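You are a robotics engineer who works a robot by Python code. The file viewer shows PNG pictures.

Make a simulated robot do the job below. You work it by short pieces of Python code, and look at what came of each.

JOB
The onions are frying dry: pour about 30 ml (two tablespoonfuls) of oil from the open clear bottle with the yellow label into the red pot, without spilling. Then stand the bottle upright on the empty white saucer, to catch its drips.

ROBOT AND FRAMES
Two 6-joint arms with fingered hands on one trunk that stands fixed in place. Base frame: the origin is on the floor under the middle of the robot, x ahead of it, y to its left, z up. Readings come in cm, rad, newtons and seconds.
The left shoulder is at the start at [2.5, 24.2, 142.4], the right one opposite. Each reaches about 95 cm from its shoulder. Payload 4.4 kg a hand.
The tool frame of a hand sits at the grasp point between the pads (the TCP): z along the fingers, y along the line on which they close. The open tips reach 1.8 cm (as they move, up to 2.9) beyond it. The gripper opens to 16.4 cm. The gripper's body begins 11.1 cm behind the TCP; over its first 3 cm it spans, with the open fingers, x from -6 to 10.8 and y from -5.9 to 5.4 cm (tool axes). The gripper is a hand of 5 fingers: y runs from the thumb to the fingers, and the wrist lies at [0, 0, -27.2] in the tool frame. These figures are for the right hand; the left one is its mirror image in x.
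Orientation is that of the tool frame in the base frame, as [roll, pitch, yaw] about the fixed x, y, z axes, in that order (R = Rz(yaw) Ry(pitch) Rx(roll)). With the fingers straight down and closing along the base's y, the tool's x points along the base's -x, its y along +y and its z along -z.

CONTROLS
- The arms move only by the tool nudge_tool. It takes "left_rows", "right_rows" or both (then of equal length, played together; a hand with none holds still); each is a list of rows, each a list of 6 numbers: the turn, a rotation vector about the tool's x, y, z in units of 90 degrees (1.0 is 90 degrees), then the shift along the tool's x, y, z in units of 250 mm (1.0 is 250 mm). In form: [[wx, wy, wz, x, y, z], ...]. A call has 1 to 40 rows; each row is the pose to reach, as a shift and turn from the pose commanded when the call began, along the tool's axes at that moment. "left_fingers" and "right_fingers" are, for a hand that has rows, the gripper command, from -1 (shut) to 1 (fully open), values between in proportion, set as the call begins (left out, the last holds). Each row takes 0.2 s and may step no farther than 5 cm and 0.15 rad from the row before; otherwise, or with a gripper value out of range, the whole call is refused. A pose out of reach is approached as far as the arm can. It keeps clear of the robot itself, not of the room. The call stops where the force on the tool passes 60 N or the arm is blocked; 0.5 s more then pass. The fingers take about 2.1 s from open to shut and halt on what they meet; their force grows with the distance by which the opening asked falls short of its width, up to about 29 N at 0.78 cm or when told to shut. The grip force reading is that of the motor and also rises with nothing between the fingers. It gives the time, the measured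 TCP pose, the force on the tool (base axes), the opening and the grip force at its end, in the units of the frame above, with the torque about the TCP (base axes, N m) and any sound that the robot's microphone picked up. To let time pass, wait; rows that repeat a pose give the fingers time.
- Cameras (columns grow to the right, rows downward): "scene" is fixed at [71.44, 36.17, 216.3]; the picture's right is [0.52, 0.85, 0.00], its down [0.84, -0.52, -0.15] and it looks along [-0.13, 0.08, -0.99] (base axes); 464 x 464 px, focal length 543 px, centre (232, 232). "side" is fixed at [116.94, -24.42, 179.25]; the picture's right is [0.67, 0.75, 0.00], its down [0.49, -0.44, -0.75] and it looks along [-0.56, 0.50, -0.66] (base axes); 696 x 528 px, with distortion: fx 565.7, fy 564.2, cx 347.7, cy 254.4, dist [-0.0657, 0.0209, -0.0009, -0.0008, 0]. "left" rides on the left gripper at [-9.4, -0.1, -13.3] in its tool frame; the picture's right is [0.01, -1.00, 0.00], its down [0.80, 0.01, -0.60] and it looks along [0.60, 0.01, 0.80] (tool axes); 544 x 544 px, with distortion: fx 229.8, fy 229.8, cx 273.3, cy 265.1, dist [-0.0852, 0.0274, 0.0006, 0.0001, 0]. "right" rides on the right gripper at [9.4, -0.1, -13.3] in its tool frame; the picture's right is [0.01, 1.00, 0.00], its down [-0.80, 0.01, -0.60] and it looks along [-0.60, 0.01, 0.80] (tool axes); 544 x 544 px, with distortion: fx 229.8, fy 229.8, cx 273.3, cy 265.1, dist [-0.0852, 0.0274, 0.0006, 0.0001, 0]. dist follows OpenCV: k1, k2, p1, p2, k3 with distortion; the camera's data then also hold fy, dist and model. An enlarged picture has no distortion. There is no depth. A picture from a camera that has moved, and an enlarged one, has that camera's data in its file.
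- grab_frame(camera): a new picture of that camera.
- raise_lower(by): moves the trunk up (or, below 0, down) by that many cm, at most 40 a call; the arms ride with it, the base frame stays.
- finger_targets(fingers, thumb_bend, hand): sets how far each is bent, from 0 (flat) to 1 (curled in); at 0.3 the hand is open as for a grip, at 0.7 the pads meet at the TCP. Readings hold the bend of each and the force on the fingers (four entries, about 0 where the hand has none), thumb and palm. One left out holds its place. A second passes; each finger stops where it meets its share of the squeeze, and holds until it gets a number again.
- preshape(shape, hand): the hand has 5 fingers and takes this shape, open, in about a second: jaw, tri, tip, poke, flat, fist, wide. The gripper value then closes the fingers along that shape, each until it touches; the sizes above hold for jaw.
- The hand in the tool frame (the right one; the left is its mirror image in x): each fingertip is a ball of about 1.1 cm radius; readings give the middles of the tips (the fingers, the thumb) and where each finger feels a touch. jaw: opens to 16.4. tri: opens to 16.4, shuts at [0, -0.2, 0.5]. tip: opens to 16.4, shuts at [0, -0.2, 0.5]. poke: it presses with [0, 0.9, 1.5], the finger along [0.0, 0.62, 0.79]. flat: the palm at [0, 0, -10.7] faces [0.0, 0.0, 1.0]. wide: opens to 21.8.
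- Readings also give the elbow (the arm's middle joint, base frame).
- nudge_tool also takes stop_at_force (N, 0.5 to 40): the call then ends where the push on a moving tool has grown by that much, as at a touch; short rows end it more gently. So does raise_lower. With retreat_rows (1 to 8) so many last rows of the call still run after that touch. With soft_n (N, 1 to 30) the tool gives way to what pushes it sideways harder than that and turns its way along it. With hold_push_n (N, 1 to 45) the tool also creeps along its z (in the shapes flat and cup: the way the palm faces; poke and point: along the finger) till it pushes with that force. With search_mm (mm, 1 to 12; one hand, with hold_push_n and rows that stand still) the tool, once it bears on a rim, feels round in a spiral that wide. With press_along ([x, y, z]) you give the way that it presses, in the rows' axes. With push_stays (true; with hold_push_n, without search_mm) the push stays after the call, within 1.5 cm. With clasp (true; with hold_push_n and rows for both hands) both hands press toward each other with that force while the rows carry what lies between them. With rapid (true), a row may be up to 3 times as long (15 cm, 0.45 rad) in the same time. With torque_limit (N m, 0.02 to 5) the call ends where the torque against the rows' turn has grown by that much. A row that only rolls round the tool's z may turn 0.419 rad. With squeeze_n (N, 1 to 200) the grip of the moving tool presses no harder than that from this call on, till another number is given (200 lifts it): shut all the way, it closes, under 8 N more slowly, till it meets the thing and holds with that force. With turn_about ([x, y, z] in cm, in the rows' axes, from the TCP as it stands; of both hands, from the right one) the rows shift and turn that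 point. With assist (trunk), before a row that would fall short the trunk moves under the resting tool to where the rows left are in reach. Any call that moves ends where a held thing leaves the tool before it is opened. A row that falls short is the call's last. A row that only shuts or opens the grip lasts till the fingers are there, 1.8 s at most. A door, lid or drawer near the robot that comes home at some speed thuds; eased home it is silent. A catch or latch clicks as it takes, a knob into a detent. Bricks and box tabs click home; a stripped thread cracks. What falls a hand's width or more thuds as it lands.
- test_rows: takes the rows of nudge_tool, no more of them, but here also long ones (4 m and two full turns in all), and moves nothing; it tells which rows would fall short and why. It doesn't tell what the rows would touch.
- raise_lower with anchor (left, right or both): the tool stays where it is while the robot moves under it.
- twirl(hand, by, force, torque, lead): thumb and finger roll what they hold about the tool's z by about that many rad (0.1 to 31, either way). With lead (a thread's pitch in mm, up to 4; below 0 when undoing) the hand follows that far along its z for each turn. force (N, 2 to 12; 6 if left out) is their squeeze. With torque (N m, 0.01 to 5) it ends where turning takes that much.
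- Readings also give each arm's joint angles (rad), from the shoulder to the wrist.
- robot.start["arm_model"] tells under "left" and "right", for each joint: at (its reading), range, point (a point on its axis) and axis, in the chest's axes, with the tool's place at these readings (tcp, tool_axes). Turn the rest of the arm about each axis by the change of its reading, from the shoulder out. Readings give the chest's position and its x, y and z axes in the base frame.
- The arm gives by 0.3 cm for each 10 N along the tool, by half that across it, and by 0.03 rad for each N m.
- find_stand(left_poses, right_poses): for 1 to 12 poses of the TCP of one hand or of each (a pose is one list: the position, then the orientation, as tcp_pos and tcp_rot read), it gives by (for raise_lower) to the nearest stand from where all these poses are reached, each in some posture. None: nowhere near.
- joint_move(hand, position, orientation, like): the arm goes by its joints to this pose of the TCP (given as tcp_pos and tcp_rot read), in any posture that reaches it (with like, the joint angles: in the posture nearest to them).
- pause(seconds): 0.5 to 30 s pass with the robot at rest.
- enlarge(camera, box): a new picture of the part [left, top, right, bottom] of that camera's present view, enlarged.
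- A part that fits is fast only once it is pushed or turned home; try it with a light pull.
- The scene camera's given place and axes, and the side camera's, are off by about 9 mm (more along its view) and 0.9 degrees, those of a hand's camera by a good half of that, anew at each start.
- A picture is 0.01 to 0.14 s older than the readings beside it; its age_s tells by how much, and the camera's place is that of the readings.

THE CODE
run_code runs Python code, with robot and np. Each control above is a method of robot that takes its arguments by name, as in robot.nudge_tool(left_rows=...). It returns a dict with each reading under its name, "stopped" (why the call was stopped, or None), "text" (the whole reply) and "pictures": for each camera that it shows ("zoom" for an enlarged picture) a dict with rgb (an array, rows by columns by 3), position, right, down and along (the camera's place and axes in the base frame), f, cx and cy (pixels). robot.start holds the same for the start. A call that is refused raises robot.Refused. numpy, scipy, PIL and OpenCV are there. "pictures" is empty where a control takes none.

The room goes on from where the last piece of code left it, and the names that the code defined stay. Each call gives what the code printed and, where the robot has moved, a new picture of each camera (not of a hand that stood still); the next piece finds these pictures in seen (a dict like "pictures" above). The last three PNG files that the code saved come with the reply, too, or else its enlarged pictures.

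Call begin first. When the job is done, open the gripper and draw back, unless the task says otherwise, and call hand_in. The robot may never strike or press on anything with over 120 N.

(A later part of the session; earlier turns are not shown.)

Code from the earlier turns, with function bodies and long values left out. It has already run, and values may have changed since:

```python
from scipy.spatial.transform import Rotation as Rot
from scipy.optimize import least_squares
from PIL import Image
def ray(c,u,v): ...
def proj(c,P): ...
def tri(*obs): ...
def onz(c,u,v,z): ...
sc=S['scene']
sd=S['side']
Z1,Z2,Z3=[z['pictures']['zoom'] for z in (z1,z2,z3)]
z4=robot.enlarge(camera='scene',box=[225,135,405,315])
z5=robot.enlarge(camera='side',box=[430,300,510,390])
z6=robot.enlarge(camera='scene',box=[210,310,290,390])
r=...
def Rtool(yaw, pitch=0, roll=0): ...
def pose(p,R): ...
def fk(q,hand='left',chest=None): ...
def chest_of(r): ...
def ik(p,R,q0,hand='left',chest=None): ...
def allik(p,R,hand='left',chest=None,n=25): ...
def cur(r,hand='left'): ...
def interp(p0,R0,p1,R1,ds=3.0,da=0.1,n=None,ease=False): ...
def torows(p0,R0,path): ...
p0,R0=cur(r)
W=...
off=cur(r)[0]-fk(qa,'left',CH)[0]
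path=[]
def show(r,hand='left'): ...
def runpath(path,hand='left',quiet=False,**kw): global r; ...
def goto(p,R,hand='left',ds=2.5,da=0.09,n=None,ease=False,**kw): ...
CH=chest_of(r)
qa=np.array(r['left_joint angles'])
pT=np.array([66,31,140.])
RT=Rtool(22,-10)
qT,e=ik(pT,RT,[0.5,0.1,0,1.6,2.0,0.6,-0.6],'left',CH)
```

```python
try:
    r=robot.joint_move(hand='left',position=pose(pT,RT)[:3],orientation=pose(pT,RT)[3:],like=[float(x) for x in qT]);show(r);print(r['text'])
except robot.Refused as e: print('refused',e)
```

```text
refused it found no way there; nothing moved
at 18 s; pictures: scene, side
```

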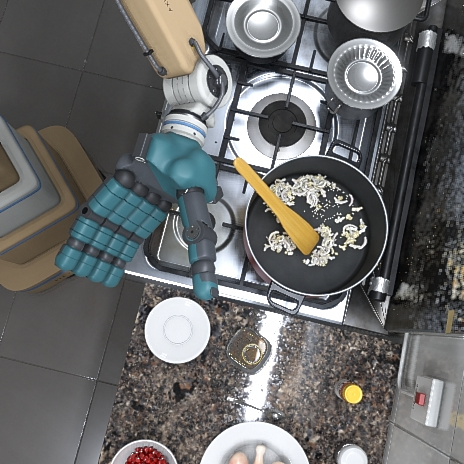

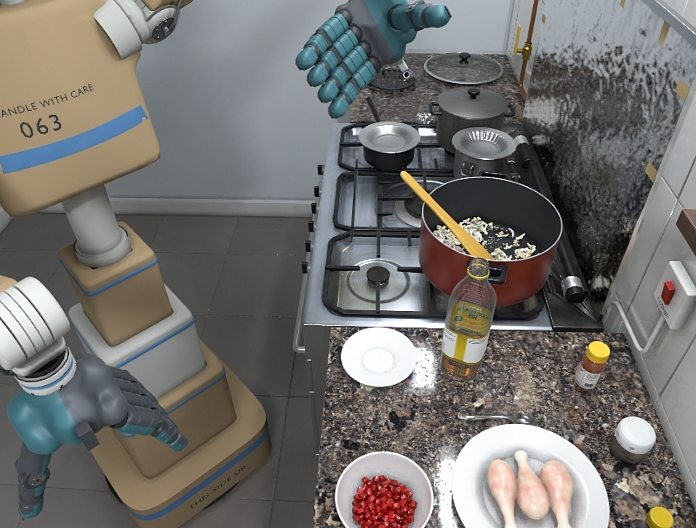

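```python
off=cur(r)[0]-fk(qa,'left',CH)[0]
for t in (0.65,1.0):
    qq=qa+(qT-qa)*t
    P,R,_=fk(qq,'left',CH);P=P+off
    try:
        r=robot.joint_move(hand='left',position=pose(P,R)[:3],orientation=pose(P,R)[3:],like=[float(x) for x in qq]);show(r);print(qq)
        if np.abs(np.array(r['left_joint angles'])-qq).max()>0.4: break
    except robot.Refused as e: print('refused',t,e);break
```

```text
refused 0.65 it found no way there; nothing moved
at 18 s; pictures: scene, side
```

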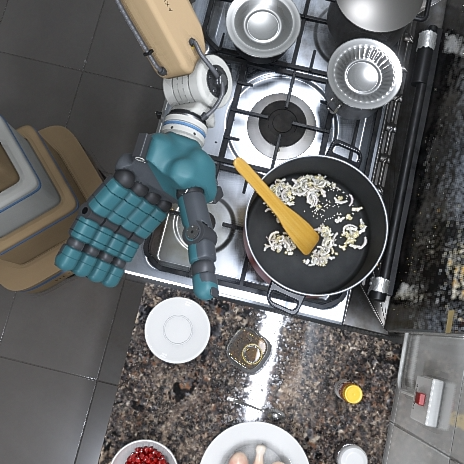

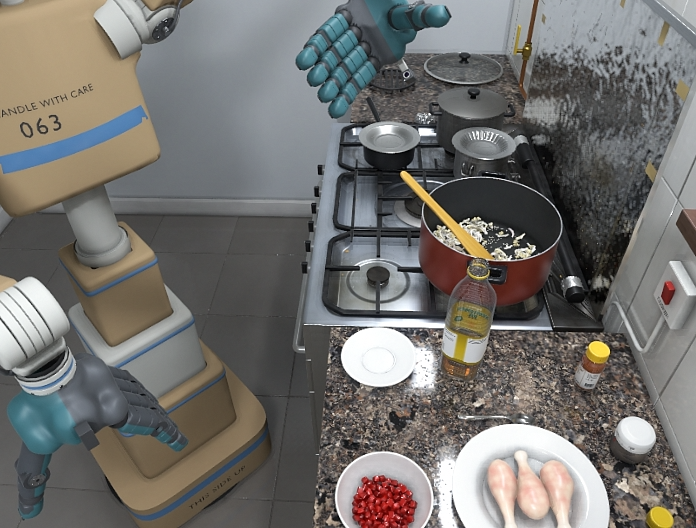

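```python
def jac_det(q):
    J=[]
    for i in (0,1,3):
        d=np.array(q,float);d[i]+=1e-4
        J.append((fk(d,'left',CH)[2][5]-fk(q,'left',CH)[2][5])/1e-4)
    return np.linalg.det(np.array(J))
for t in np.linspace(0,.7,8): print(round(t,2),qa+(qT-qa)*t,jac_det(qa+(qT-qa)*t))
path=[]
for t in np.linspace(0.025,0.15,6):
    P,R,_=fk(qa+(qT-qa)*t,'left',CH);path.append((P+off,R))
runpath(path)
qq=qa+(qT-qa)*0.55
P,R,_=fk(qq,'left',CH);P=P+off
try:
    r=robot.joint_move(hand='left',position=pose(P,R)[:3],orientation=pose(P,R)[3:],like=[float(x) for x in qq]);show(r);print(qq)
except robot.Refused as e: print('refused',e)
```

```text
0.0 [-0.595  2.513  0.     1.747  1.491  1.121 -1.424] -20488.49781551721
0.1 [-0.495  2.267  0.     1.783  1.591  1.097 -1.395] -11933.523055801008
0.2 [-0.395  2.021  0.     1.82   1.691  1.073 -1.366] -3153.8745458559265
0.3 [-0.294  1.775  0.     1.856  1.791  1.049 -1.336] 5242.601447119703
0.4 [-0.194  1.528  0.     1.893  1.891  1.025 -1.307] 12718.88753521497
0.5 [-0.094  1.282  0.     1.929  1.991  1.001 -1.278] 18844.42405509832
0.6 [ 0.006  1.036  0.     1.966  2.091  0.977 -1.249] 23319.90963253438
0.7 [ 0.106  0.79   0.     2.002  2.191  0.953 -1.22 ] 25989.910248565255
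t 19.4 stop None pos [59.36, 43.32, 155.33] rot [-0.414, -1.062, 3.098] F [0.5, -0.5, 0.8] None T [-0.01, 0.03, -0.02] w 16.38 q [-0.494, 2.199, 0.0, 1.791, 1.681, 1.148, -1.382]
refused it found no way there; nothing moved
at 19 s; pictures: scene, left, side
```

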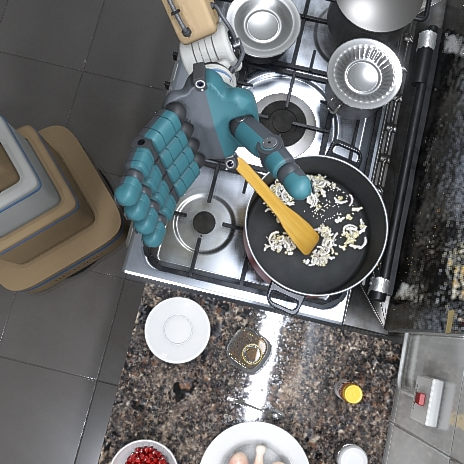

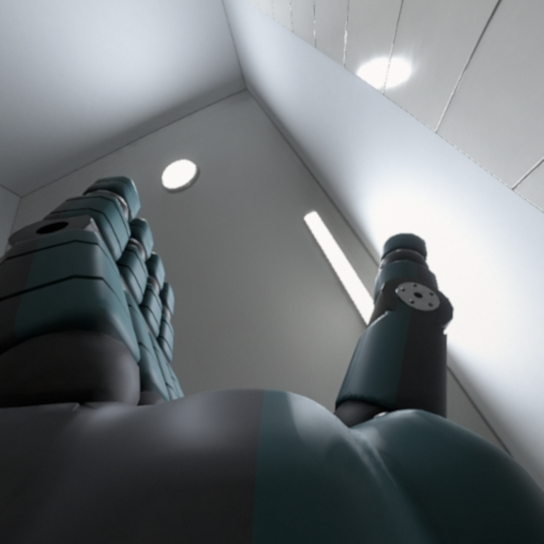

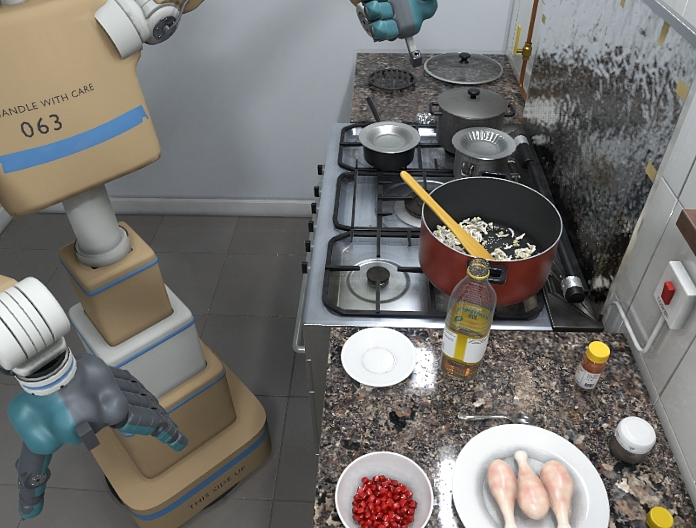

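```python
CH=chest_of(r);qb=np.array(r['left_joint angles']);off=cur(r)[0]-fk(qb,'left',CH)[0];print(off)
cands=[np.array([-0.3,1.55,0,1.85,1.8,1.1,-1.35]),np.array([0.1,1.4,0,1.8,1.7,1.1,-1.35]),np.array([0.4,1.2,0,1.8,1.7,1.0,-1.35]),np.array([0.6,0.8,0,1.8,1.7,0.8,-1.2]),np.array([0.7,0.4,0,1.8,1.7,0.6,-1.0])]
for qq in cands:
    P,R,pts=fk(qq,'left',CH);P=P+off
    print(qq,P,R[:,2],pts[3],jac_det(qq))
for qq in cands:
    P,R,pts=fk(qq,'left',CH);P=P+off
    try:
        r=robot.joint_move(hand='left',position=pose(P,R)[:3],orientation=pose(P,R)[3:],like=[float(x) for x in qq]);show(r);print(qq);break
    except robot.Refused as e: print('refused',e)
```

```text
[ 0.996  0.19  -0.357]
[-0.3   1.55  0.    1.85  1.8   1.1  -1.35] [ 52.622  60.727 150.565] [0.708 0.142 0.692] [  1.047  59.887 141.209] 12728.059308218028
[ 0.1   1.4   0.    1.8   1.7   1.1  -1.35] [ 50.594  58.038 164.779] [0.389 0.147 0.91 ] [  6.9    59.164 136.615] 18460.029091044824
[ 0.4   1.2   0.    1.8   1.7   1.   -1.35] [ 50.91   55.376 170.979] [0.25  0.239 0.938] [ 14.239  56.473 132.39 ] 24501.16266902057
[ 0.6  0.8  0.   1.8  1.7  0.8 -1.2] [ 58.494  48.921 167.942] [0.352 0.351 0.868] [ 23.266  47.569 124.794] 33703.708666426304
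[ 0.7  0.4  0.   1.8  1.7  0.6 -1. ] [ 65.508  36.49  164.131] [0.518 0.326 0.791] [ 28.384  35.019 119.946] 37922.99112501614
refused it found no way there; nothing moved
t 21.9 stop None pos [50.56, 58.04, 164.73] rot [0.346, -0.253, 2.537] F [-0.2, 0.3, 0.0] None T [0.03, -0.01, -0.01] w 16.38 q [-0.747, 2.45, 0.0, 1.737, 2.557, 2.002, -0.819]
[ 0.1   1.4   0.    1.8   1.7   1.1  -1.35]
at 22 s; pictures: scene, left, side
```

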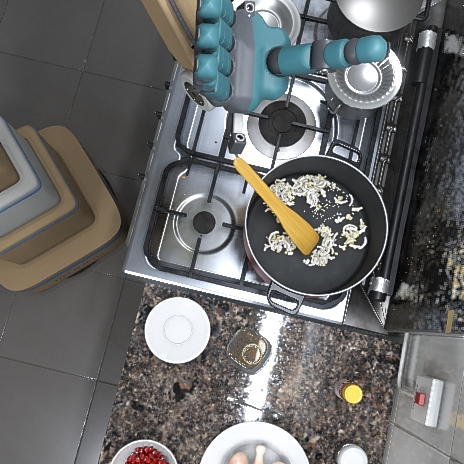

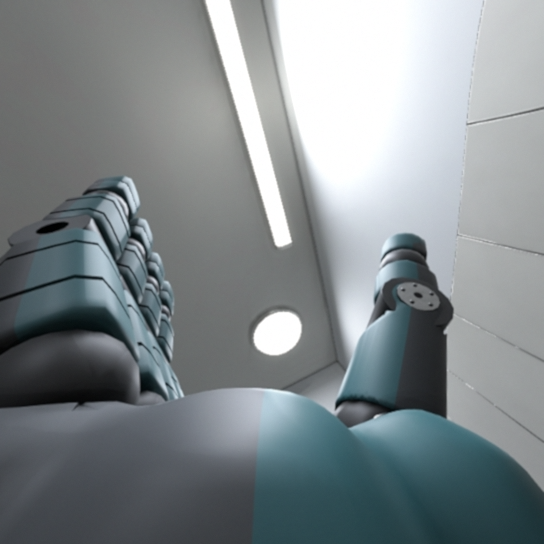

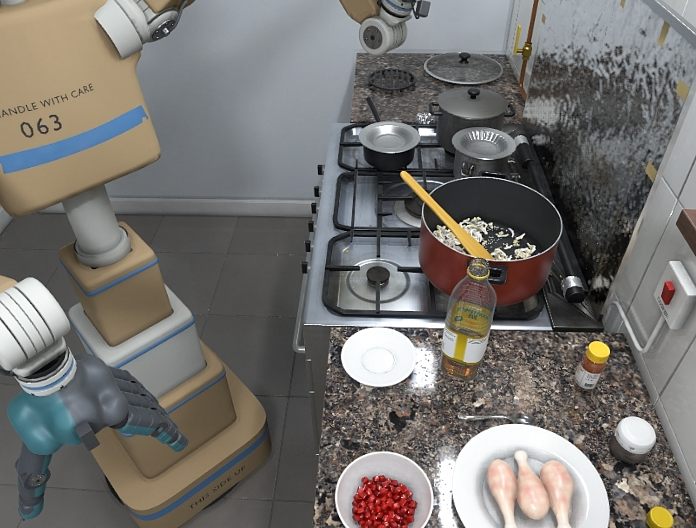

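```python
print(r['text'])
CH=chest_of(r);qb=np.array(r['left_joint angles']);off=cur(r)[0]-fk(qb,'left',CH)[0];print(off)
for qq in cands[2:]+[qT]:
    P,R,pts=fk(qq,'left',CH)
    print('sols',allik(P,R,'left',CH));P=P+off
    try:
        r=robot.joint_move(hand='left',position=pose(P,R)[:3],orientation=pose(P,R)[3:],like=[float(x) for x in qq]);show(r);print(qq);break
    except robot.Refused as e: print('refused',e)
```

```text
clock: 21.9
left_tcp_pos: [50.56, 58.04, 164.73]
left_tcp_rot: [0.346, -0.253, 2.537]
left_ft_force: [-0.2, 0.3, 0.0]
left_torque: [0.03, -0.01, -0.01]
left_width: 16.38
left_finger_force: 0.0
left_shape: jaw
left_bend: [0.3, 0.3]
left_finger forces: [0.0, 0.0, 0.0, 0.1, 0.1, 0.0]
left_fingertips: [[-4.33, 9.23, 0.58], [-1.43, 9.28, 0.63], [1.38, 9.27, 0.6], [4.25, 9.34, 0.62], [0.01, -9.7, 0.32]]
left_joint angles: [-0.747, 2.45, 0.0, 1.737, 2.557, 2.002, -0.819]
left_elbow: [16.16, 49.0, 163.15]
right_tcp_pos: [66.39, -24.04, 110.12]
right_tcp_rot: [-3.137, -0.001, -3.14]
right_ft_force: [-0.5, -0.1, 0.3]
right_torque: [0.01, -0.01, 0.03]
right_width: 16.4
right_finger_force: 0.0
right_shape: jaw
right_bend: [0.3, 0.3]
right_finger forces: [0.0, 0.0, 0.0, 0.0, 0.0, 0.0]
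right_fingertips: [[4.32, 9.31, 0.66], [1.39, 9.33, 0.74], [-1.45, 9.32, 0.68], [-4.34, 9.33, 0.67], [-0.01, -9.56, 0.4]]
right_joint angles: [0.979, 0.278, 0.0, 1.058, 0.316, -2.005, -1.412]
right_elbow: [35.02, -28.08, 126.85]
trunk travel left (down, up): [-67.5, 6.7]
chest position: [0.92, 0.3, 142.22]
chest axes: [[1.0, 0.0, -0.0078], [0.0, 1.0, -0.0021], [0.0078, 0.0021, 1.0]]
[ 1.072  0.339 -0.491]
sols [array([ 0.4 ,  1.2 ,  0.  ,  1.8 ,  1.7 ,  1.  , -1.35]), array([ 0.4  ,  1.2  ,  0.   ,  1.8  , -1.442, -1.   ,  1.792])]
refused it found no way there; nothing moved
sols [array([ 0.6,  0.8,  0. ,  1.8,  1.7,  0.8, -1.2]), array([ 0.6  ,  0.8  ,  0.   ,  1.8  , -1.442, -0.8  ,  1.942])]
refused it found no way there; nothing moved
sols [array([ 0.7,  0.4,  0. ,  1.8,  1.7,  0.6, -1. ]), array([ 0.7  ,  0.4  ,  0.   ,  1.8  , -1.442, -0.6  ,  2.142])]
refused it found no way there; nothing moved
sols [array([ 0.407,  0.051,  0.   ,  2.112, -0.651, -0.882,  2.01 ]), array([ 0.407,  0.051,  0.   ,  2.112,  2.491,  0.882, -1.132])]
refused it found no way there; nothing moved
at 22 s; pictures: scene, side
```

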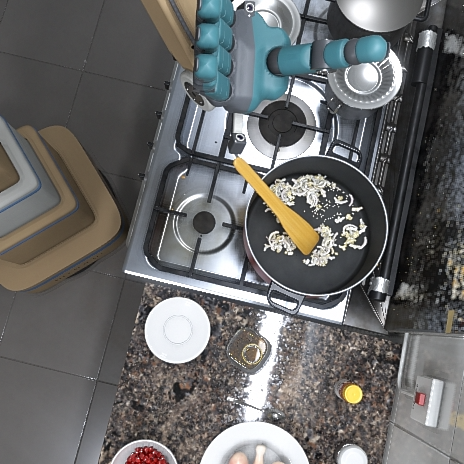

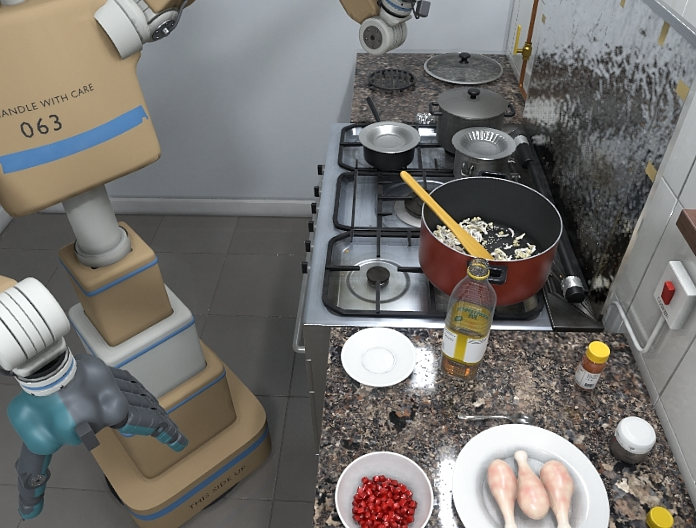

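```python
def jpath(W,step=0.06,off=off):
    path=[];qs=[]
    for a,b in zip(W[:-1],W[1:]):
        a=np.array(a,float);b=np.array(b,float)
        n=int(np.ceil(np.abs(b-a).max()/step))
        for i in range(1,n+1):
            q=a+(b-a)*i/n
            P,R,pts=fk(q,'left',CH);path.append((P+off,R));qs.append(q)
    return path,qs
p0,R0=cur(r)
W=[qb,[-0.4,1.9,0,1.78,2.3,1.95,-0.9],[0.0,1.3,0,1.8,2.2,1.9,-1.0],[0.4,0.6,0,1.9,2.2,1.2,-1.1]]
path,qs=jpath(W,0.06)
for (P,R),q in zip(path,qs): print(q,P,R[:,2],round(jac_det(q)))
print(robot.test_rows(left_rows=torows(p0,R0,path))['text'])
```

```text
[-0.712  2.395  0.     1.741  2.531  1.997 -0.827] [ 49.049  59.522 165.27 ] [0.348 0.172 0.922] -16836
[-0.678  2.34   0.     1.746  2.506  1.992 -0.835] [ 47.548  60.944 165.649] [0.316 0.198 0.928] -14925
[-0.643  2.285  0.     1.75   2.48   1.986 -0.843] [ 46.069  62.304 165.872] [0.284 0.224 0.932] -12978
[-0.608  2.23   0.     1.754  2.454  1.981 -0.851] [ 44.624  63.597 165.941] [0.252 0.251 0.935] -11001
[-0.574  2.175  0.     1.759  2.428  1.976 -0.859] [ 43.224  64.821 165.863] [0.22  0.278 0.935] -9000
[-0.539  2.12   0.     1.763  2.403  1.971 -0.868] [ 41.881  65.971 165.644] [0.188 0.305 0.934] -6982
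[-0.504  2.065  0.     1.767  2.377  1.966 -0.876] [ 40.604  67.044 165.292] [0.156 0.331 0.931] -4954
[-0.469  2.01   0.     1.771  2.351  1.96  -0.884] [ 39.402  68.038 164.815] [0.125 0.358 0.925] -2922
[-0.435  1.955  0.     1.776  2.326  1.955 -0.892] [ 38.284  68.948 164.22 ] [0.094 0.385 0.918] -893
[-0.4   1.9   0.    1.78  2.3   1.95 -0.9 ] [ 37.257  69.772 163.52 ] [0.064 0.412 0.909] 1128
[-0.36   1.84   0.     1.782  2.29   1.945 -0.91 ] [ 36.143  71.018 162.544] [0.027 0.455 0.89 ] 3324
[-0.32   1.78   0.     1.784  2.28   1.94  -0.92 ] [ 35.175  72.145 161.414] [-0.009  0.497  0.867] 5508
[-0.28   1.72   0.     1.786  2.27   1.935 -0.93 ] [ 34.366  73.146 160.147] [-0.042  0.539  0.841] 7670
[-0.24   1.66   0.     1.788  2.26   1.93  -0.94 ] [ 33.723  74.014 158.762] [-0.072  0.58   0.811] 9803
[-0.2    1.6    0.     1.79   2.25   1.925 -0.95 ] [ 33.255  74.743 157.277] [-0.1    0.62   0.778] 11899
[-0.16   1.54   0.     1.792  2.24   1.92  -0.96 ] [ 32.965  75.328 155.711] [-0.124  0.659  0.742] 13951
[-0.12   1.48   0.     1.794  2.23   1.915 -0.97 ] [ 32.857  75.762 154.085] [-0.145  0.696  0.703] 15952
[-0.08   1.42   0.     1.796  2.22   1.91  -0.98 ] [ 32.932  76.042 152.419] [-0.163  0.732  0.662] 17895
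[-0.04   1.36   0.     1.798  2.21   1.905 -0.99 ] [ 33.188  76.163 150.734] [-0.177  0.766  0.618] 19772
[ 0.   1.3  0.   1.8  2.2  1.9 -1. ] [ 33.621  76.121 149.049] [-0.187  0.798  0.573] 21577
[ 0.033  1.242  0.     1.808  2.2    1.842 -1.008] [ 35.67   75.962 147.519] [-0.134  0.834  0.535] 23093
[ 0.067  1.183  0.     1.817  2.2    1.783 -1.017] [ 37.849  75.538 146.081] [-0.078  0.864  0.497] 24505
[ 0.1    1.125  0.     1.825  2.2    1.725 -1.025] [ 40.14   74.844 144.763] [-0.019  0.888  0.46 ] 25809
[ 0.133  1.067  0.     1.833  2.2    1.667 -1.033] [ 42.521  73.875 143.595] [0.042 0.904 0.426] 27003
[ 0.167  1.008  0.     1.842  2.2    1.608 -1.042] [ 44.965  72.631 142.601] [0.106 0.913 0.394] 28084
[ 0.2   0.95  0.    1.85  2.2   1.55 -1.05] [ 47.445  71.116 141.805] [0.171 0.915 0.365] 29050
[ 0.233  0.892  0.     1.858  2.2    1.492 -1.058] [ 49.929  69.335 141.23 ] [0.236 0.91  0.341] 29898
[ 0.267  0.833  0.     1.867  2.2    1.433 -1.067] [ 52.384  67.3   140.892] [0.301 0.898 0.321] 30628
[ 0.3    0.775  0.     1.875  2.2    1.375 -1.075] [ 54.779  65.021 140.806] [0.365 0.879 0.307] 31240
[ 0.333  0.717  0.     1.883  2.2    1.317 -1.083] [ 57.076  62.517 140.983] [0.428 0.853 0.298] 31732
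[ 0.367  0.658  0.     1.892  2.2    1.258 -1.092] [ 59.243  59.807 141.429] [0.487 0.822 0.295] 32106
[ 0.4  0.6  0.   1.9  2.2  1.2 -1.1] [ 61.245  56.912 142.146] [0.543 0.785 0.298] 32363
left hand would fall short: row 9, 10, 11, 12 (row 9: joint 5 at its end (1 is at the shoulder); short by 1.5 cm and 0.052 rad; another posture of the arm reaches the last pose; with assist the robot looks for a place from which the rows are in reach)
left fingertips at the last pose, as now bent (base frame): [[55.3, 58.7, 150.3], [54.5, 60.1, 147.9], [53.8, 61.5, 145.6], [53.0, 62.9, 143.2], [69.1, 53.5, 137.6]]
at 22 s; pictures: scene, side
```

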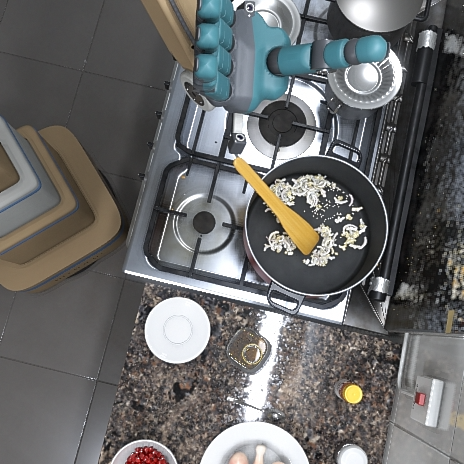

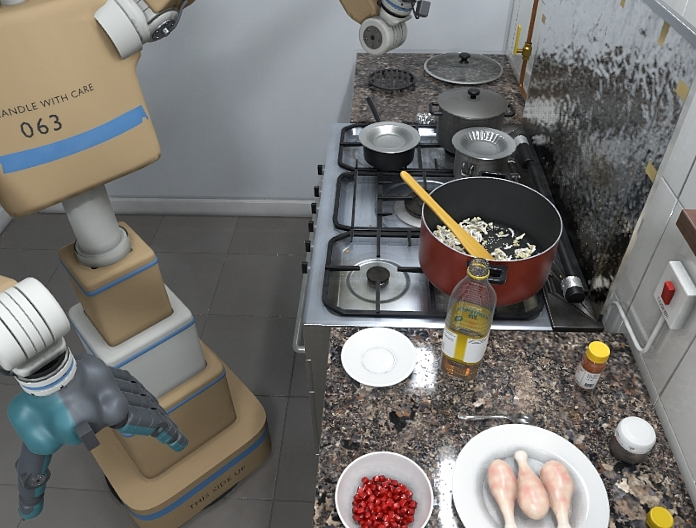

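```python
runpath(path[:18]);print([l for l in r['text'].split('\n') if 'reach' in l or 'elbow' in l])
```

```text
t 24.2 stop None pos [38.42, 68.9, 164.34] rot [0.397, 0.128, 2.597] F [-0.5, -1.0, 0.3] None T [0.01, 0.05, 0.0] w 16.38 q [-0.497, 2.032, 0.0, 1.768, 2.414, 2.007, -0.827]
['left_elbow: [6.48, 56.48, 156.08]', 'left hand out of reach, approached as far as the arm can: row 10 (row 10: joint 5 at its end (1 is at the shoulder); short by 1.4 cm and 0.052 rad)', 'right_elbow: [34.79, -28.46, 126.55]']
at 24 s; pictures: scene, left, side
```

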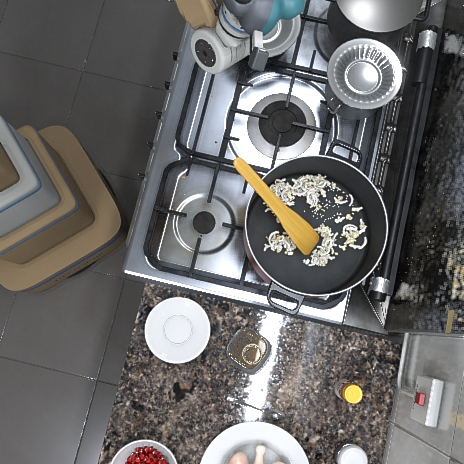

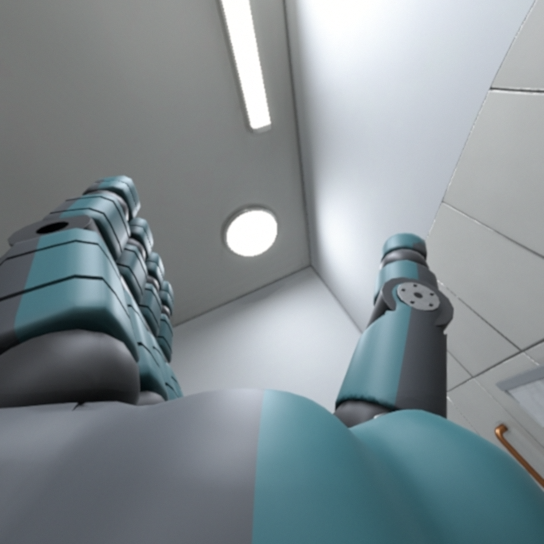

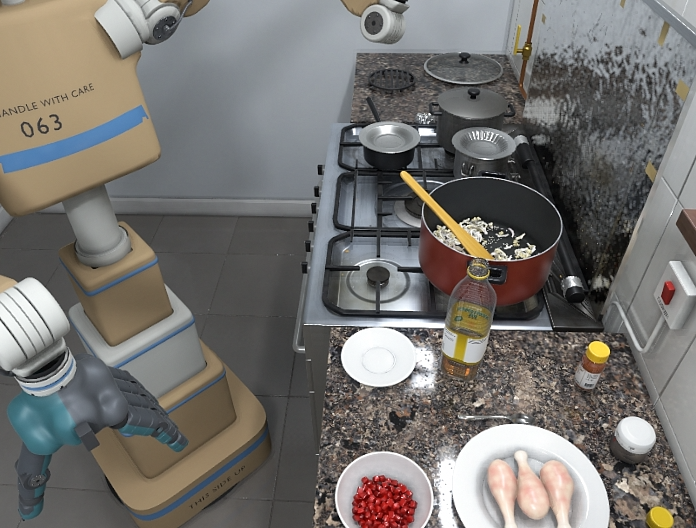

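```python
for it in range(8):
    CH=chest_of(r);qb=np.array(r['left_joint angles']);off=cur(r)[0]-fk(qb,'left',CH)[0]
    if qb[1]<1.7: break
    q2=qb+np.array([0.1,-0.16,0,0.0,-0.04,0,-0.02]);q2[5]=2.0
    path,qs=jpath([qb,q2],0.06,off)
    runpath(path);print([l for l in r['text'].split('\n') if 'reach' in l],round(jac_det(np.array(r['left_joint angles']))))
```

```text
t 25.3 stop None pos [34.83, 72.39, 162.16] rot [0.43, 0.268, 2.635] F [0.8, -0.7, -0.2] None T [-0.04, 0.01, 0.03] w 16.38 q [-0.386, 1.864, 0.0, 1.765, 2.356, 1.991, -0.859]
[] 2492
t 27.0 stop None pos [31.51, 75.16, 158.77] rot [0.477, 0.421, 2.679] F [0.9, 0.4, 0.8] None T [-0.06, -0.04, 0.02] w 16.38 q [-0.318, 1.737, 0.0, 1.763, 2.353, 2.025, -0.843]
[] 7232
t 28.8 stop None pos [30.33, 77.26, 154.25] rot [0.554, 0.551, 2.72] F [-0.5, -0.4, -0.4] None T [0.01, 0.03, -0.02] w 16.38 q [-0.199, 1.553, 0.0, 1.749, 2.285, 1.986, -0.871]
[] 14130
at 29 s; pictures: scene, left, side
```

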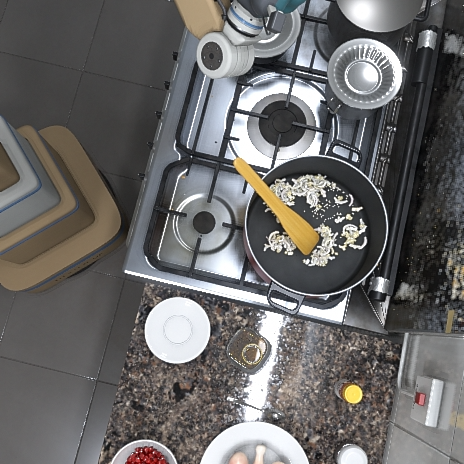

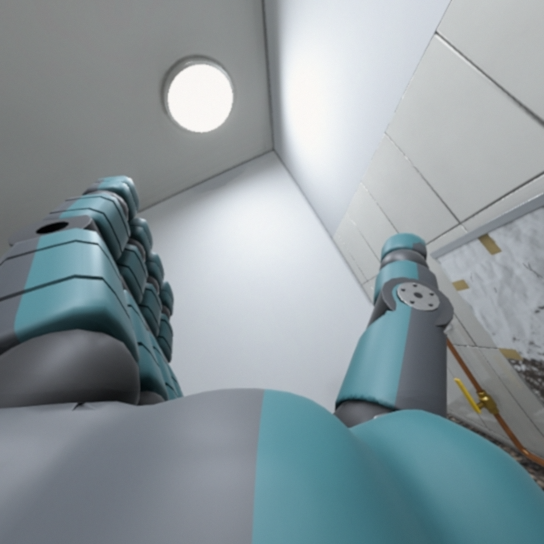

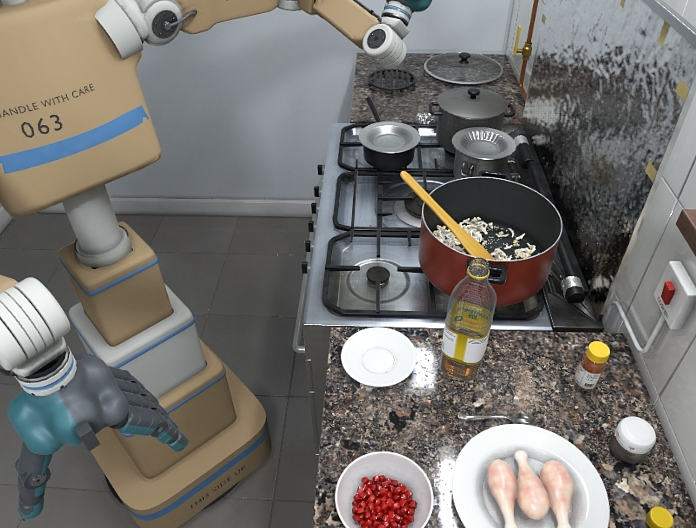

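```python
CH=chest_of(r);qb=np.array(r['left_joint angles']);off=cur(r)[0]-fk(qb,'left',CH)[0]
pT=np.array([66,33,138.]);RT=Rtool(26,0)
qT,e=ik(pT-off,RT,[0.5,0.1,0,1.6,2.0,0.6,-0.6],'left',CH);print(qT,e)
path,qs=jpath([qb,[0.15,1.1,0,1.8,2.15,1.5,-1.0],[0.4,0.55,0,1.95,2.2,1.15,-1.1],qT],0.055,off)
print(len(path),min(p[2] for p,_ in path),min(fk(q,'left',CH)[2][5][2] for q in qs))
print(max(np.linalg.norm(a[0]-b[0]) for a,b in zip(path[:-1],path[1:])))
runpath(path);print([l for l in r['text'].split('\n') if 'reach' in l])
```

```text
[ 0.477  0.073  0.     2.147  2.532  1.168 -1.191] 5.864177739154287e-14
28 137.8748179763028 132.77031611465617
2.8330095708060345
t 35.5 stop None pos [65.72, 32.77, 138.24] rot [-1.157, 1.567, -0.71] F [-0.4, -0.1, -0.1] None T [0.02, 0.01, 0.01] w 16.38 q [0.471, 0.086, 0.0, 2.164, 2.545, 1.171, -1.185]
[]
at 36 s; pictures: scene, left, side
```

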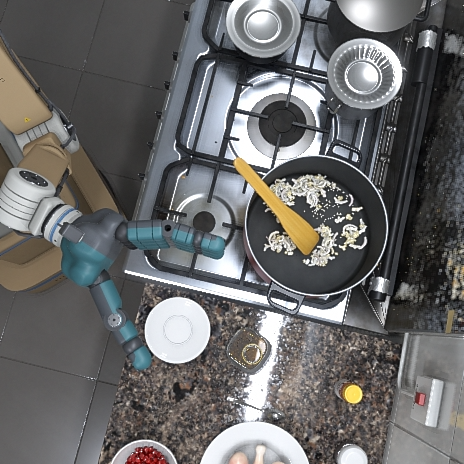

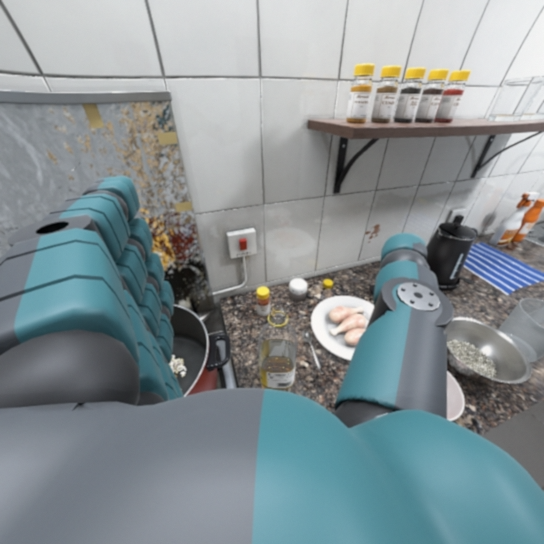

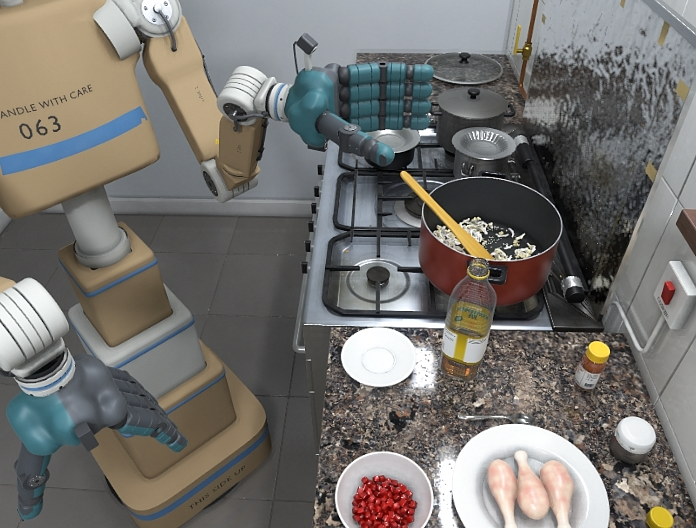

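```python
def zoom(cam,box):
    return robot.enlarge(camera=cam,box=[int(b) for b in box])['pictures']['zoom']
V={}
V['L0']=seen['left'];V['sc0']=seen['scene'];V['sd0']=seen['side'];RD={'0':r}
V['L0z']=zoom('left',[200,270,340,410])
Image.fromarray(V['L0z']['rgb']).save('a.png')
V['sc0z']=zoom('scene',[90,200,250,380])
V['sd0z']=zoom('side',[310,40,450,180])
r=robot.raise_lower(by=-15);show(r);print(r['text'])
V['L1']=robot.grab_frame(camera='left')['pictures']['left'];RD['1']=r
V['L1z']=zoom('left',[200,220,370,390])
Image.fromarray(V['L1z']['rgb']).save('b.png')
```

```text
t 37.9 stop None pos [65.64, 32.67, 123.5] rot [-0.956, 1.565, -0.505] F [0.8, -0.4, -0.7] None T [-0.04, 0.01, 0.06] w 16.38 q [0.483, 0.087, 0.0, 2.166, 2.541, 1.173, -1.183]
clock: 37.9
left_tcp_pos: [65.64, 32.67, 123.5]
left_tcp_rot: [-0.956, 1.565, -0.505]
left_ft_force: [0.8, -0.4, -0.7]
left_torque: [-0.04, 0.01, 0.06]
left_width: 16.38
left_finger_force: 0.0
left_shape: jaw
left_bend: [0.3, 0.3]
left_finger forces: [0.0, 0.1, 0.0, 0.1, 0.1, 0.1]
left_fingertips: [[-4.33, 9.23, 0.58], [-1.43, 9.28, 0.63], [1.38, 9.27, 0.6], [4.25, 9.34, 0.62], [0.01, -9.7, 0.32]]
left_joint angles: [0.483, 0.087, 0.0, 2.166, 2.541, 1.173, -1.183]
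left_elbow: [21.79, 25.81, 97.27]
right_tcp_pos: [66.16, -24.13, 95.14]
right_tcp_rot: [-3.139, -0.001, -3.14]
right_ft_force: [-0.4, 0.3, -0.1]
right_torque: [0.0, 0.02, 0.01]
right_width: 16.4
right_finger_force: 0.1
right_shape: jaw
right_bend: [0.3, 0.3]
right_finger forces: [0.0, 0.0, 0.0, 0.0, 0.0, 0.0]
right_fingertips: [[4.32, 9.31, 0.66], [1.39, 9.33, 0.74], [-1.45, 9.32, 0.68], [-4.34, 9.33, 0.67], [-0.01, -9.56, 0.4]]
right_joint angles: [0.981, 0.278, 0.0, 1.084, 0.318, -2.019, -1.405]
right_elbow: [34.88, -28.45, 110.99]
trunk travel left (down, up): [-52.5, 21.7]
chest position: [1.33, 0.1, 127.37]
chest axes: [[0.9998, 0.0, -0.021], [0.0, 1.0, 0.0], [0.021, 0.0, 0.9998]]
at 38 s; pictures: scene, right, left, side, a.png, b.png
```

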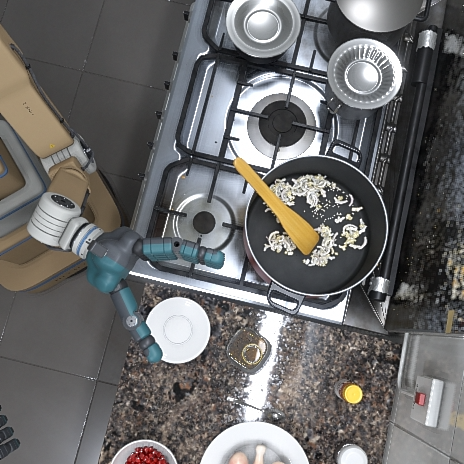

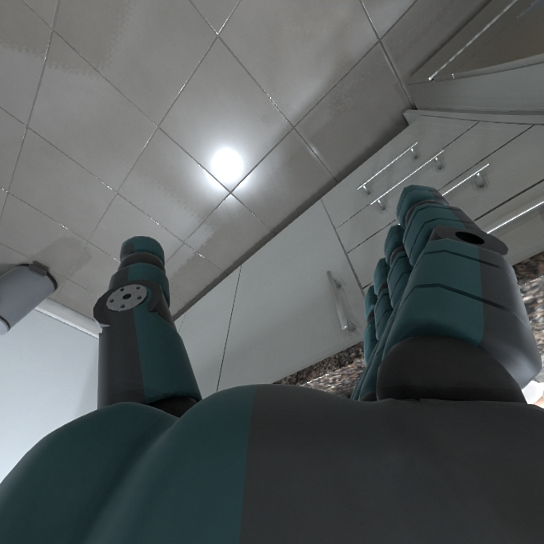

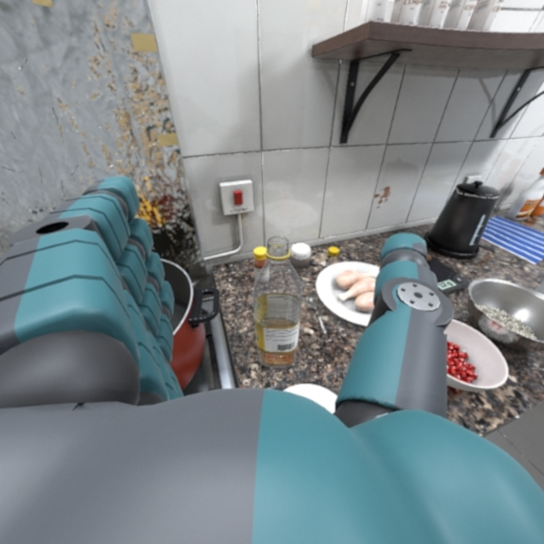

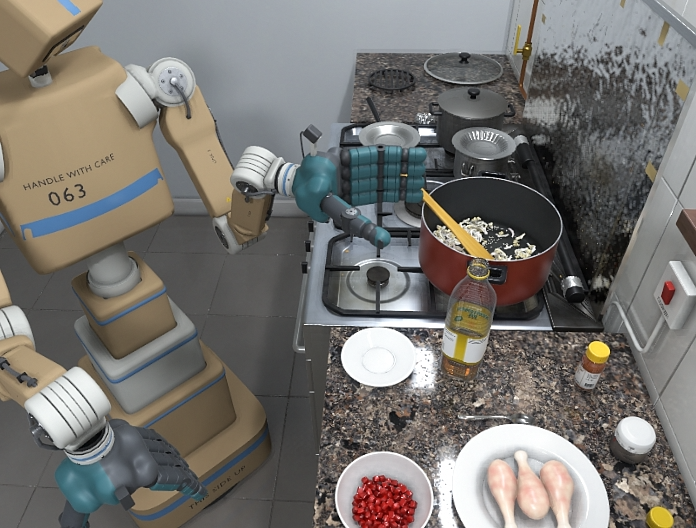

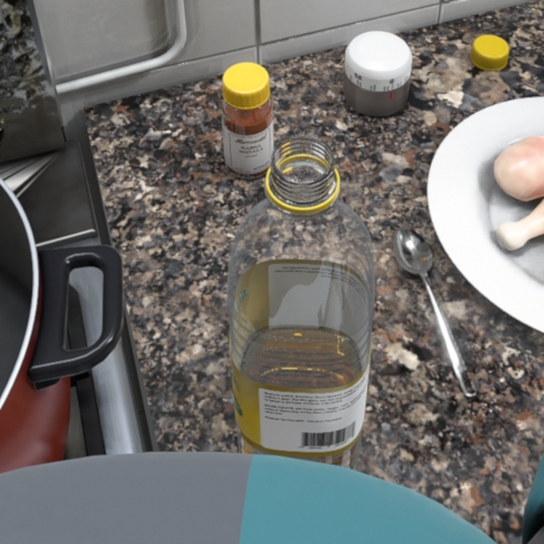

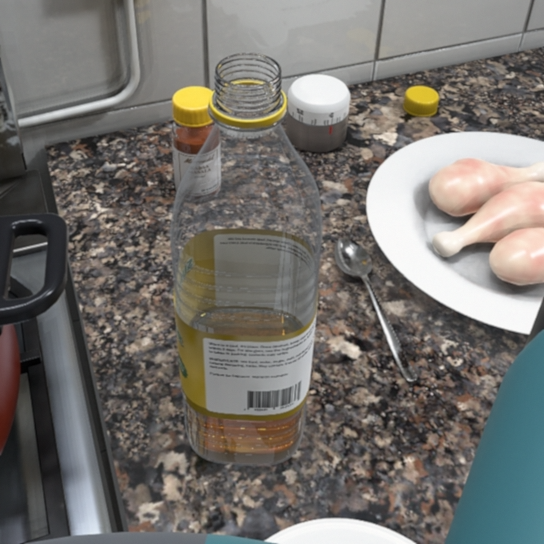

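```python
V['sc1']=seen['scene'];V['sd1']=seen['side']
goto([63.5,27,110],Rtool(26),ds=1.5)
V['L2']=robot.grab_frame(camera='left')['pictures']['left'];RD['2']=r
V['L2z']=zoom('left',[170,130,370,330])
V['sc2z']=zoom('scene',[100,250,320,420])
V['sd2z']=zoom('side',[320,200,540,390])
```

```text
t 39.5 stop None pos [64.85, 29.91, 117.15] rot [-0.873, 1.567, -0.42] F [-0.7, 0.0, -0.1] None T [0.04, 0.02, -0.01] w 16.38 q [0.328, -0.131, 0.0, 2.135, 2.393, 0.934, -1.197]
at 39 s; pictures: scene, left, side, 060_zoom.png, 061_zoom.png, 062_zoom.png
```

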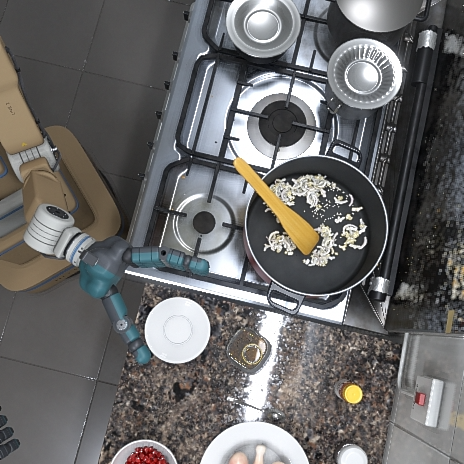

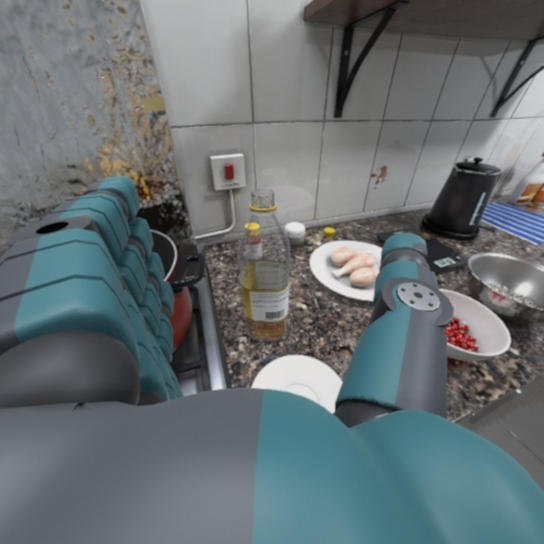

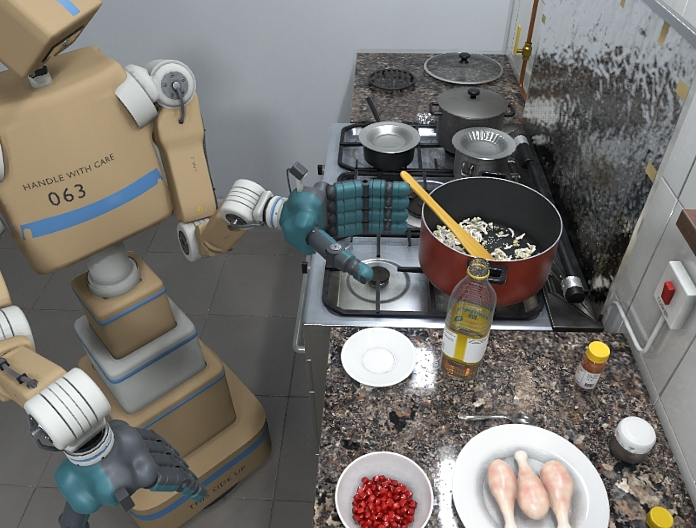

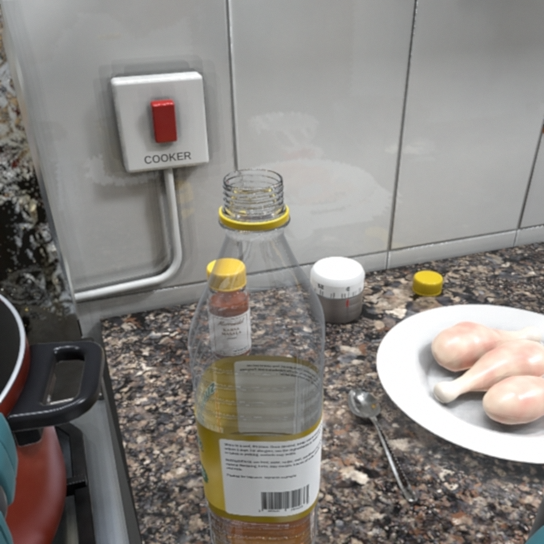

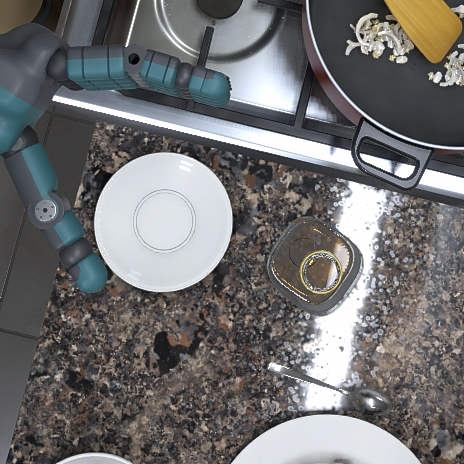

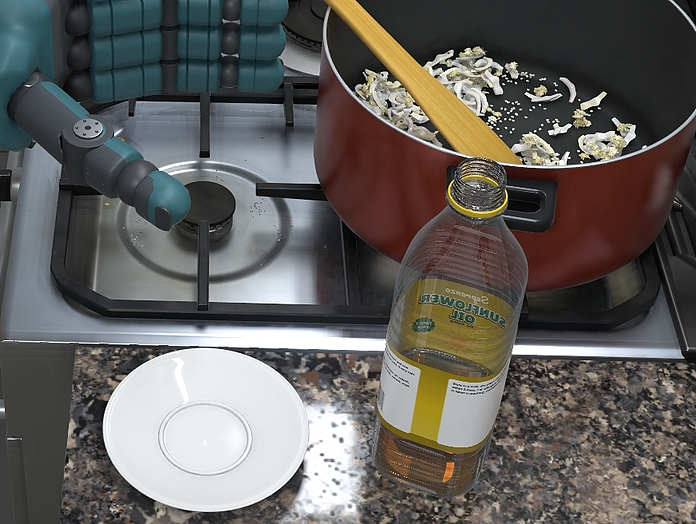

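```python
print([l for l in r['text'].split('\n') if 'reach' in l or 'short' in l])
V['Z1']=Z1;V['Z2']=Z2;V['Z3']=Z3;V['sc']=sc;V['sd']=sd
V['Z4']=z4['pictures']['zoom'];V['Z5']=z5['pictures']['zoom'];V['Z6']=z6['pictures']['zoom']
def grp(k): return 0 if (k.startswith('sc') or k in('Z2','Z4','Z6')) else 1 if (k.startswith('sd') or k in('Z1','Z3','Z5')) else 2 if k.startswith('L') else 3
OBS={'ring':{'Z1':(356,111),'Z6':(243,256),'L0z':(303,185),'L1z':(248,105),'L2z':(254,215)},
'mouth':{'Z1':(361,81),'Z6':(248,259),'L0z':(303,158),'L1z':(248,69),'L2z':(253,180)},
'spice':{'sd':(598.5,348.5),'sc':(352.5,394.5),'L0z':(246,77),'L1z':(193,97),'L2z':(226,267)},
'spoon':{'sd':(459,416.5),'Z2':(268,401),'L0z':(470,394),'L1z':(411,380),'L2z':(412,501)},
'ycap':{'sd':(660,517),'L0z':(490,46),'L1z':(421,94),'L2z':(428,277)},
'timer':{'sd':(636,433),'L0z':(379,49),'L1z':(319,89),'L2z':(337,268)},
'saucer':{'sd2z':(205,438),'Z2':(124,203)},
'spat':{'Z3':(97,73),'Z4':(35,70)},
'burner':{'sd2z':(206,203),'sc':(204,223)},
}
KN=[('sc0','0',(142,359)),('sd0','0',(384,156)),('sc1','1',(154,354)),('sd1','1',(382,238)),('sc2z','2',(92,277)),('sd2z','2',(172,207))]
def corr(c,x,g):
    d=x[6*g:6*g+6]
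    M=np.array([c['right'],c['down'],c['along']]).T
    M2=M@Rot.from_rotvec(d[3:]).as_matrix()
    c2=dict(c);c2['position']=np.array(c['position'])+M@d[:3];c2['right'],c2['down'],c2['along']=M2.T
    return c2
def ba():
    names=list(OBS)
    X0=np.concatenate([tri(*[(V[k],*uv) for k,uv in OBS[n].items()])[0] for n in names])
    def f(x,verbose=False):
        res=[]
        for g,(sp,sa) in enumerate([(.7,.6),(.7,.6),(.35,.35),(.35,.35)]):
            res+=list(x[6*g:6*g+3]/np.array([sp,sp,sp*1.4]))+list(x[6*g+3:6*g+6]/np.radians(sa))
        for i,n in enumerate(names):
            X=x[24+3*i:27+3*i]
            for k,uv in OBS[n].items():
                c=corr(V[k],x,grp(k));dist=np.linalg.norm(X-c['position'])
                e=(proj(c,X)[0]-uv)/c['f']*dist;res+=list(e/0.12)
                if verbose: print(n,k,e.round(2),end='; ')
            if verbose: print('\n  ',n,X)
        for k,rk,uv in KN:
            p,R=cur(RD[rk]);X=p+R@np.array(RD[rk]['left_fingertips'][4])
            c=corr(V[k],x,grp(k));dist=np.linalg.norm(X-c['position'])
            e=(proj(c,X)[0]-uv)/c['f']*dist;res+=list(e/0.35)
            if verbose: print(k,e.round(2))
        return np.array(res)
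    s=least_squares(f,np.r_[np.zeros(24),X0]);f(s.x,True)
    print(s.x[:24].reshape(4,6))
    return s.x[:24],{n:s.x[24+3*i:27+3*i] for i,n in enumerate(names)}
XC,PT=ba()
def C(k): return corr(V[k],XC,grp(k))
```

```text
["left hand out of reach, approached as far as the arm can: row 5 (row 5: the arm would meet the robot's body; short by 0.5 cm and 0.0 rad)"]
ring Z1 [ 0.   -0.03]; ring Z6 [ 0.02 -0.02]; ring L0z [ 0.03 -0.01]; ring L1z [ 0.01 -0.05]; ring L2z [0.01 0.07]; 
   ring [ 79.409  38.317 113.738]
mouth Z1 [0.04 0.01]; mouth Z6 [-0.02 -0.01]; mouth L0z [0.02 0.03]; mouth L1z [ 0.   -0.01]; mouth L2z [-0.03 -0.01]; 
   mouth [ 79.407  38.331 115.672]
spice sd [-0.07  0.06]; spice sc [0.04 0.04]; spice L0z [-0.07  0.07]; spice L1z [ 0.06 -0.07]; spice L2z [-0.06 -0.04]; 
   spice [98.802 52.413 98.644]
spoon sd [-0.1   0.06]; spoon Z2 [ 0.02 -0.04]; spoon L0z [-0.02  0.  ]; spoon L1z [-0.   -0.12]; spoon L2z [-0.    0.03]; 
   spoon [86.918 28.813 88.039]
ycap sd [-0.07  0.05]; ycap L0z [-0.04 -0.02]; ycap L1z [ 0.03 -0.12]; ycap L2z [-0.05  0.06]; 
   ycap [121.638  36.878  89.713]
timer sd [ 0.16 -0.15]; timer L0z [-0.01  0.18]; timer L1z [ 0.05 -0.06]; timer L2z [0.11 0.09]; 
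   timer [111.825  45.341  93.752]
saucer sd2z [0.04 0.01]; saucer Z2 [-0.04 -0.01]; 
   saucer [67.738 26.845 88.761]
spat Z3 [0.07 0.01]; spat Z4 [-0.07 -0.02]; 
   spat [ 45.416  56.145 109.286]
burner sd2z [-0.07 -0.01]; burner sc [0.07 0.03]; 
   burner [49.137 45.062 88.076]
sc0 [0.02 0.2 ]
sd0 [0.19 0.1 ]
sc1 [0.03 0.04]
sd1 [-0.    0.11]
sc2z [-0.11  0.03]
sd2z [-0.16 -0.21]
[[ 0.211 -0.331 -0.705  0.011  0.019 -0.007]
 [ 0.087 -0.026 -0.475 -0.003 -0.005  0.014]
 [ 0.303  0.054  0.282 -0.007  0.     0.001]
 [-0.    -0.     0.     0.    -0.     0.   ]]
at 39 s; pictures: none, as the robot has not moved
```

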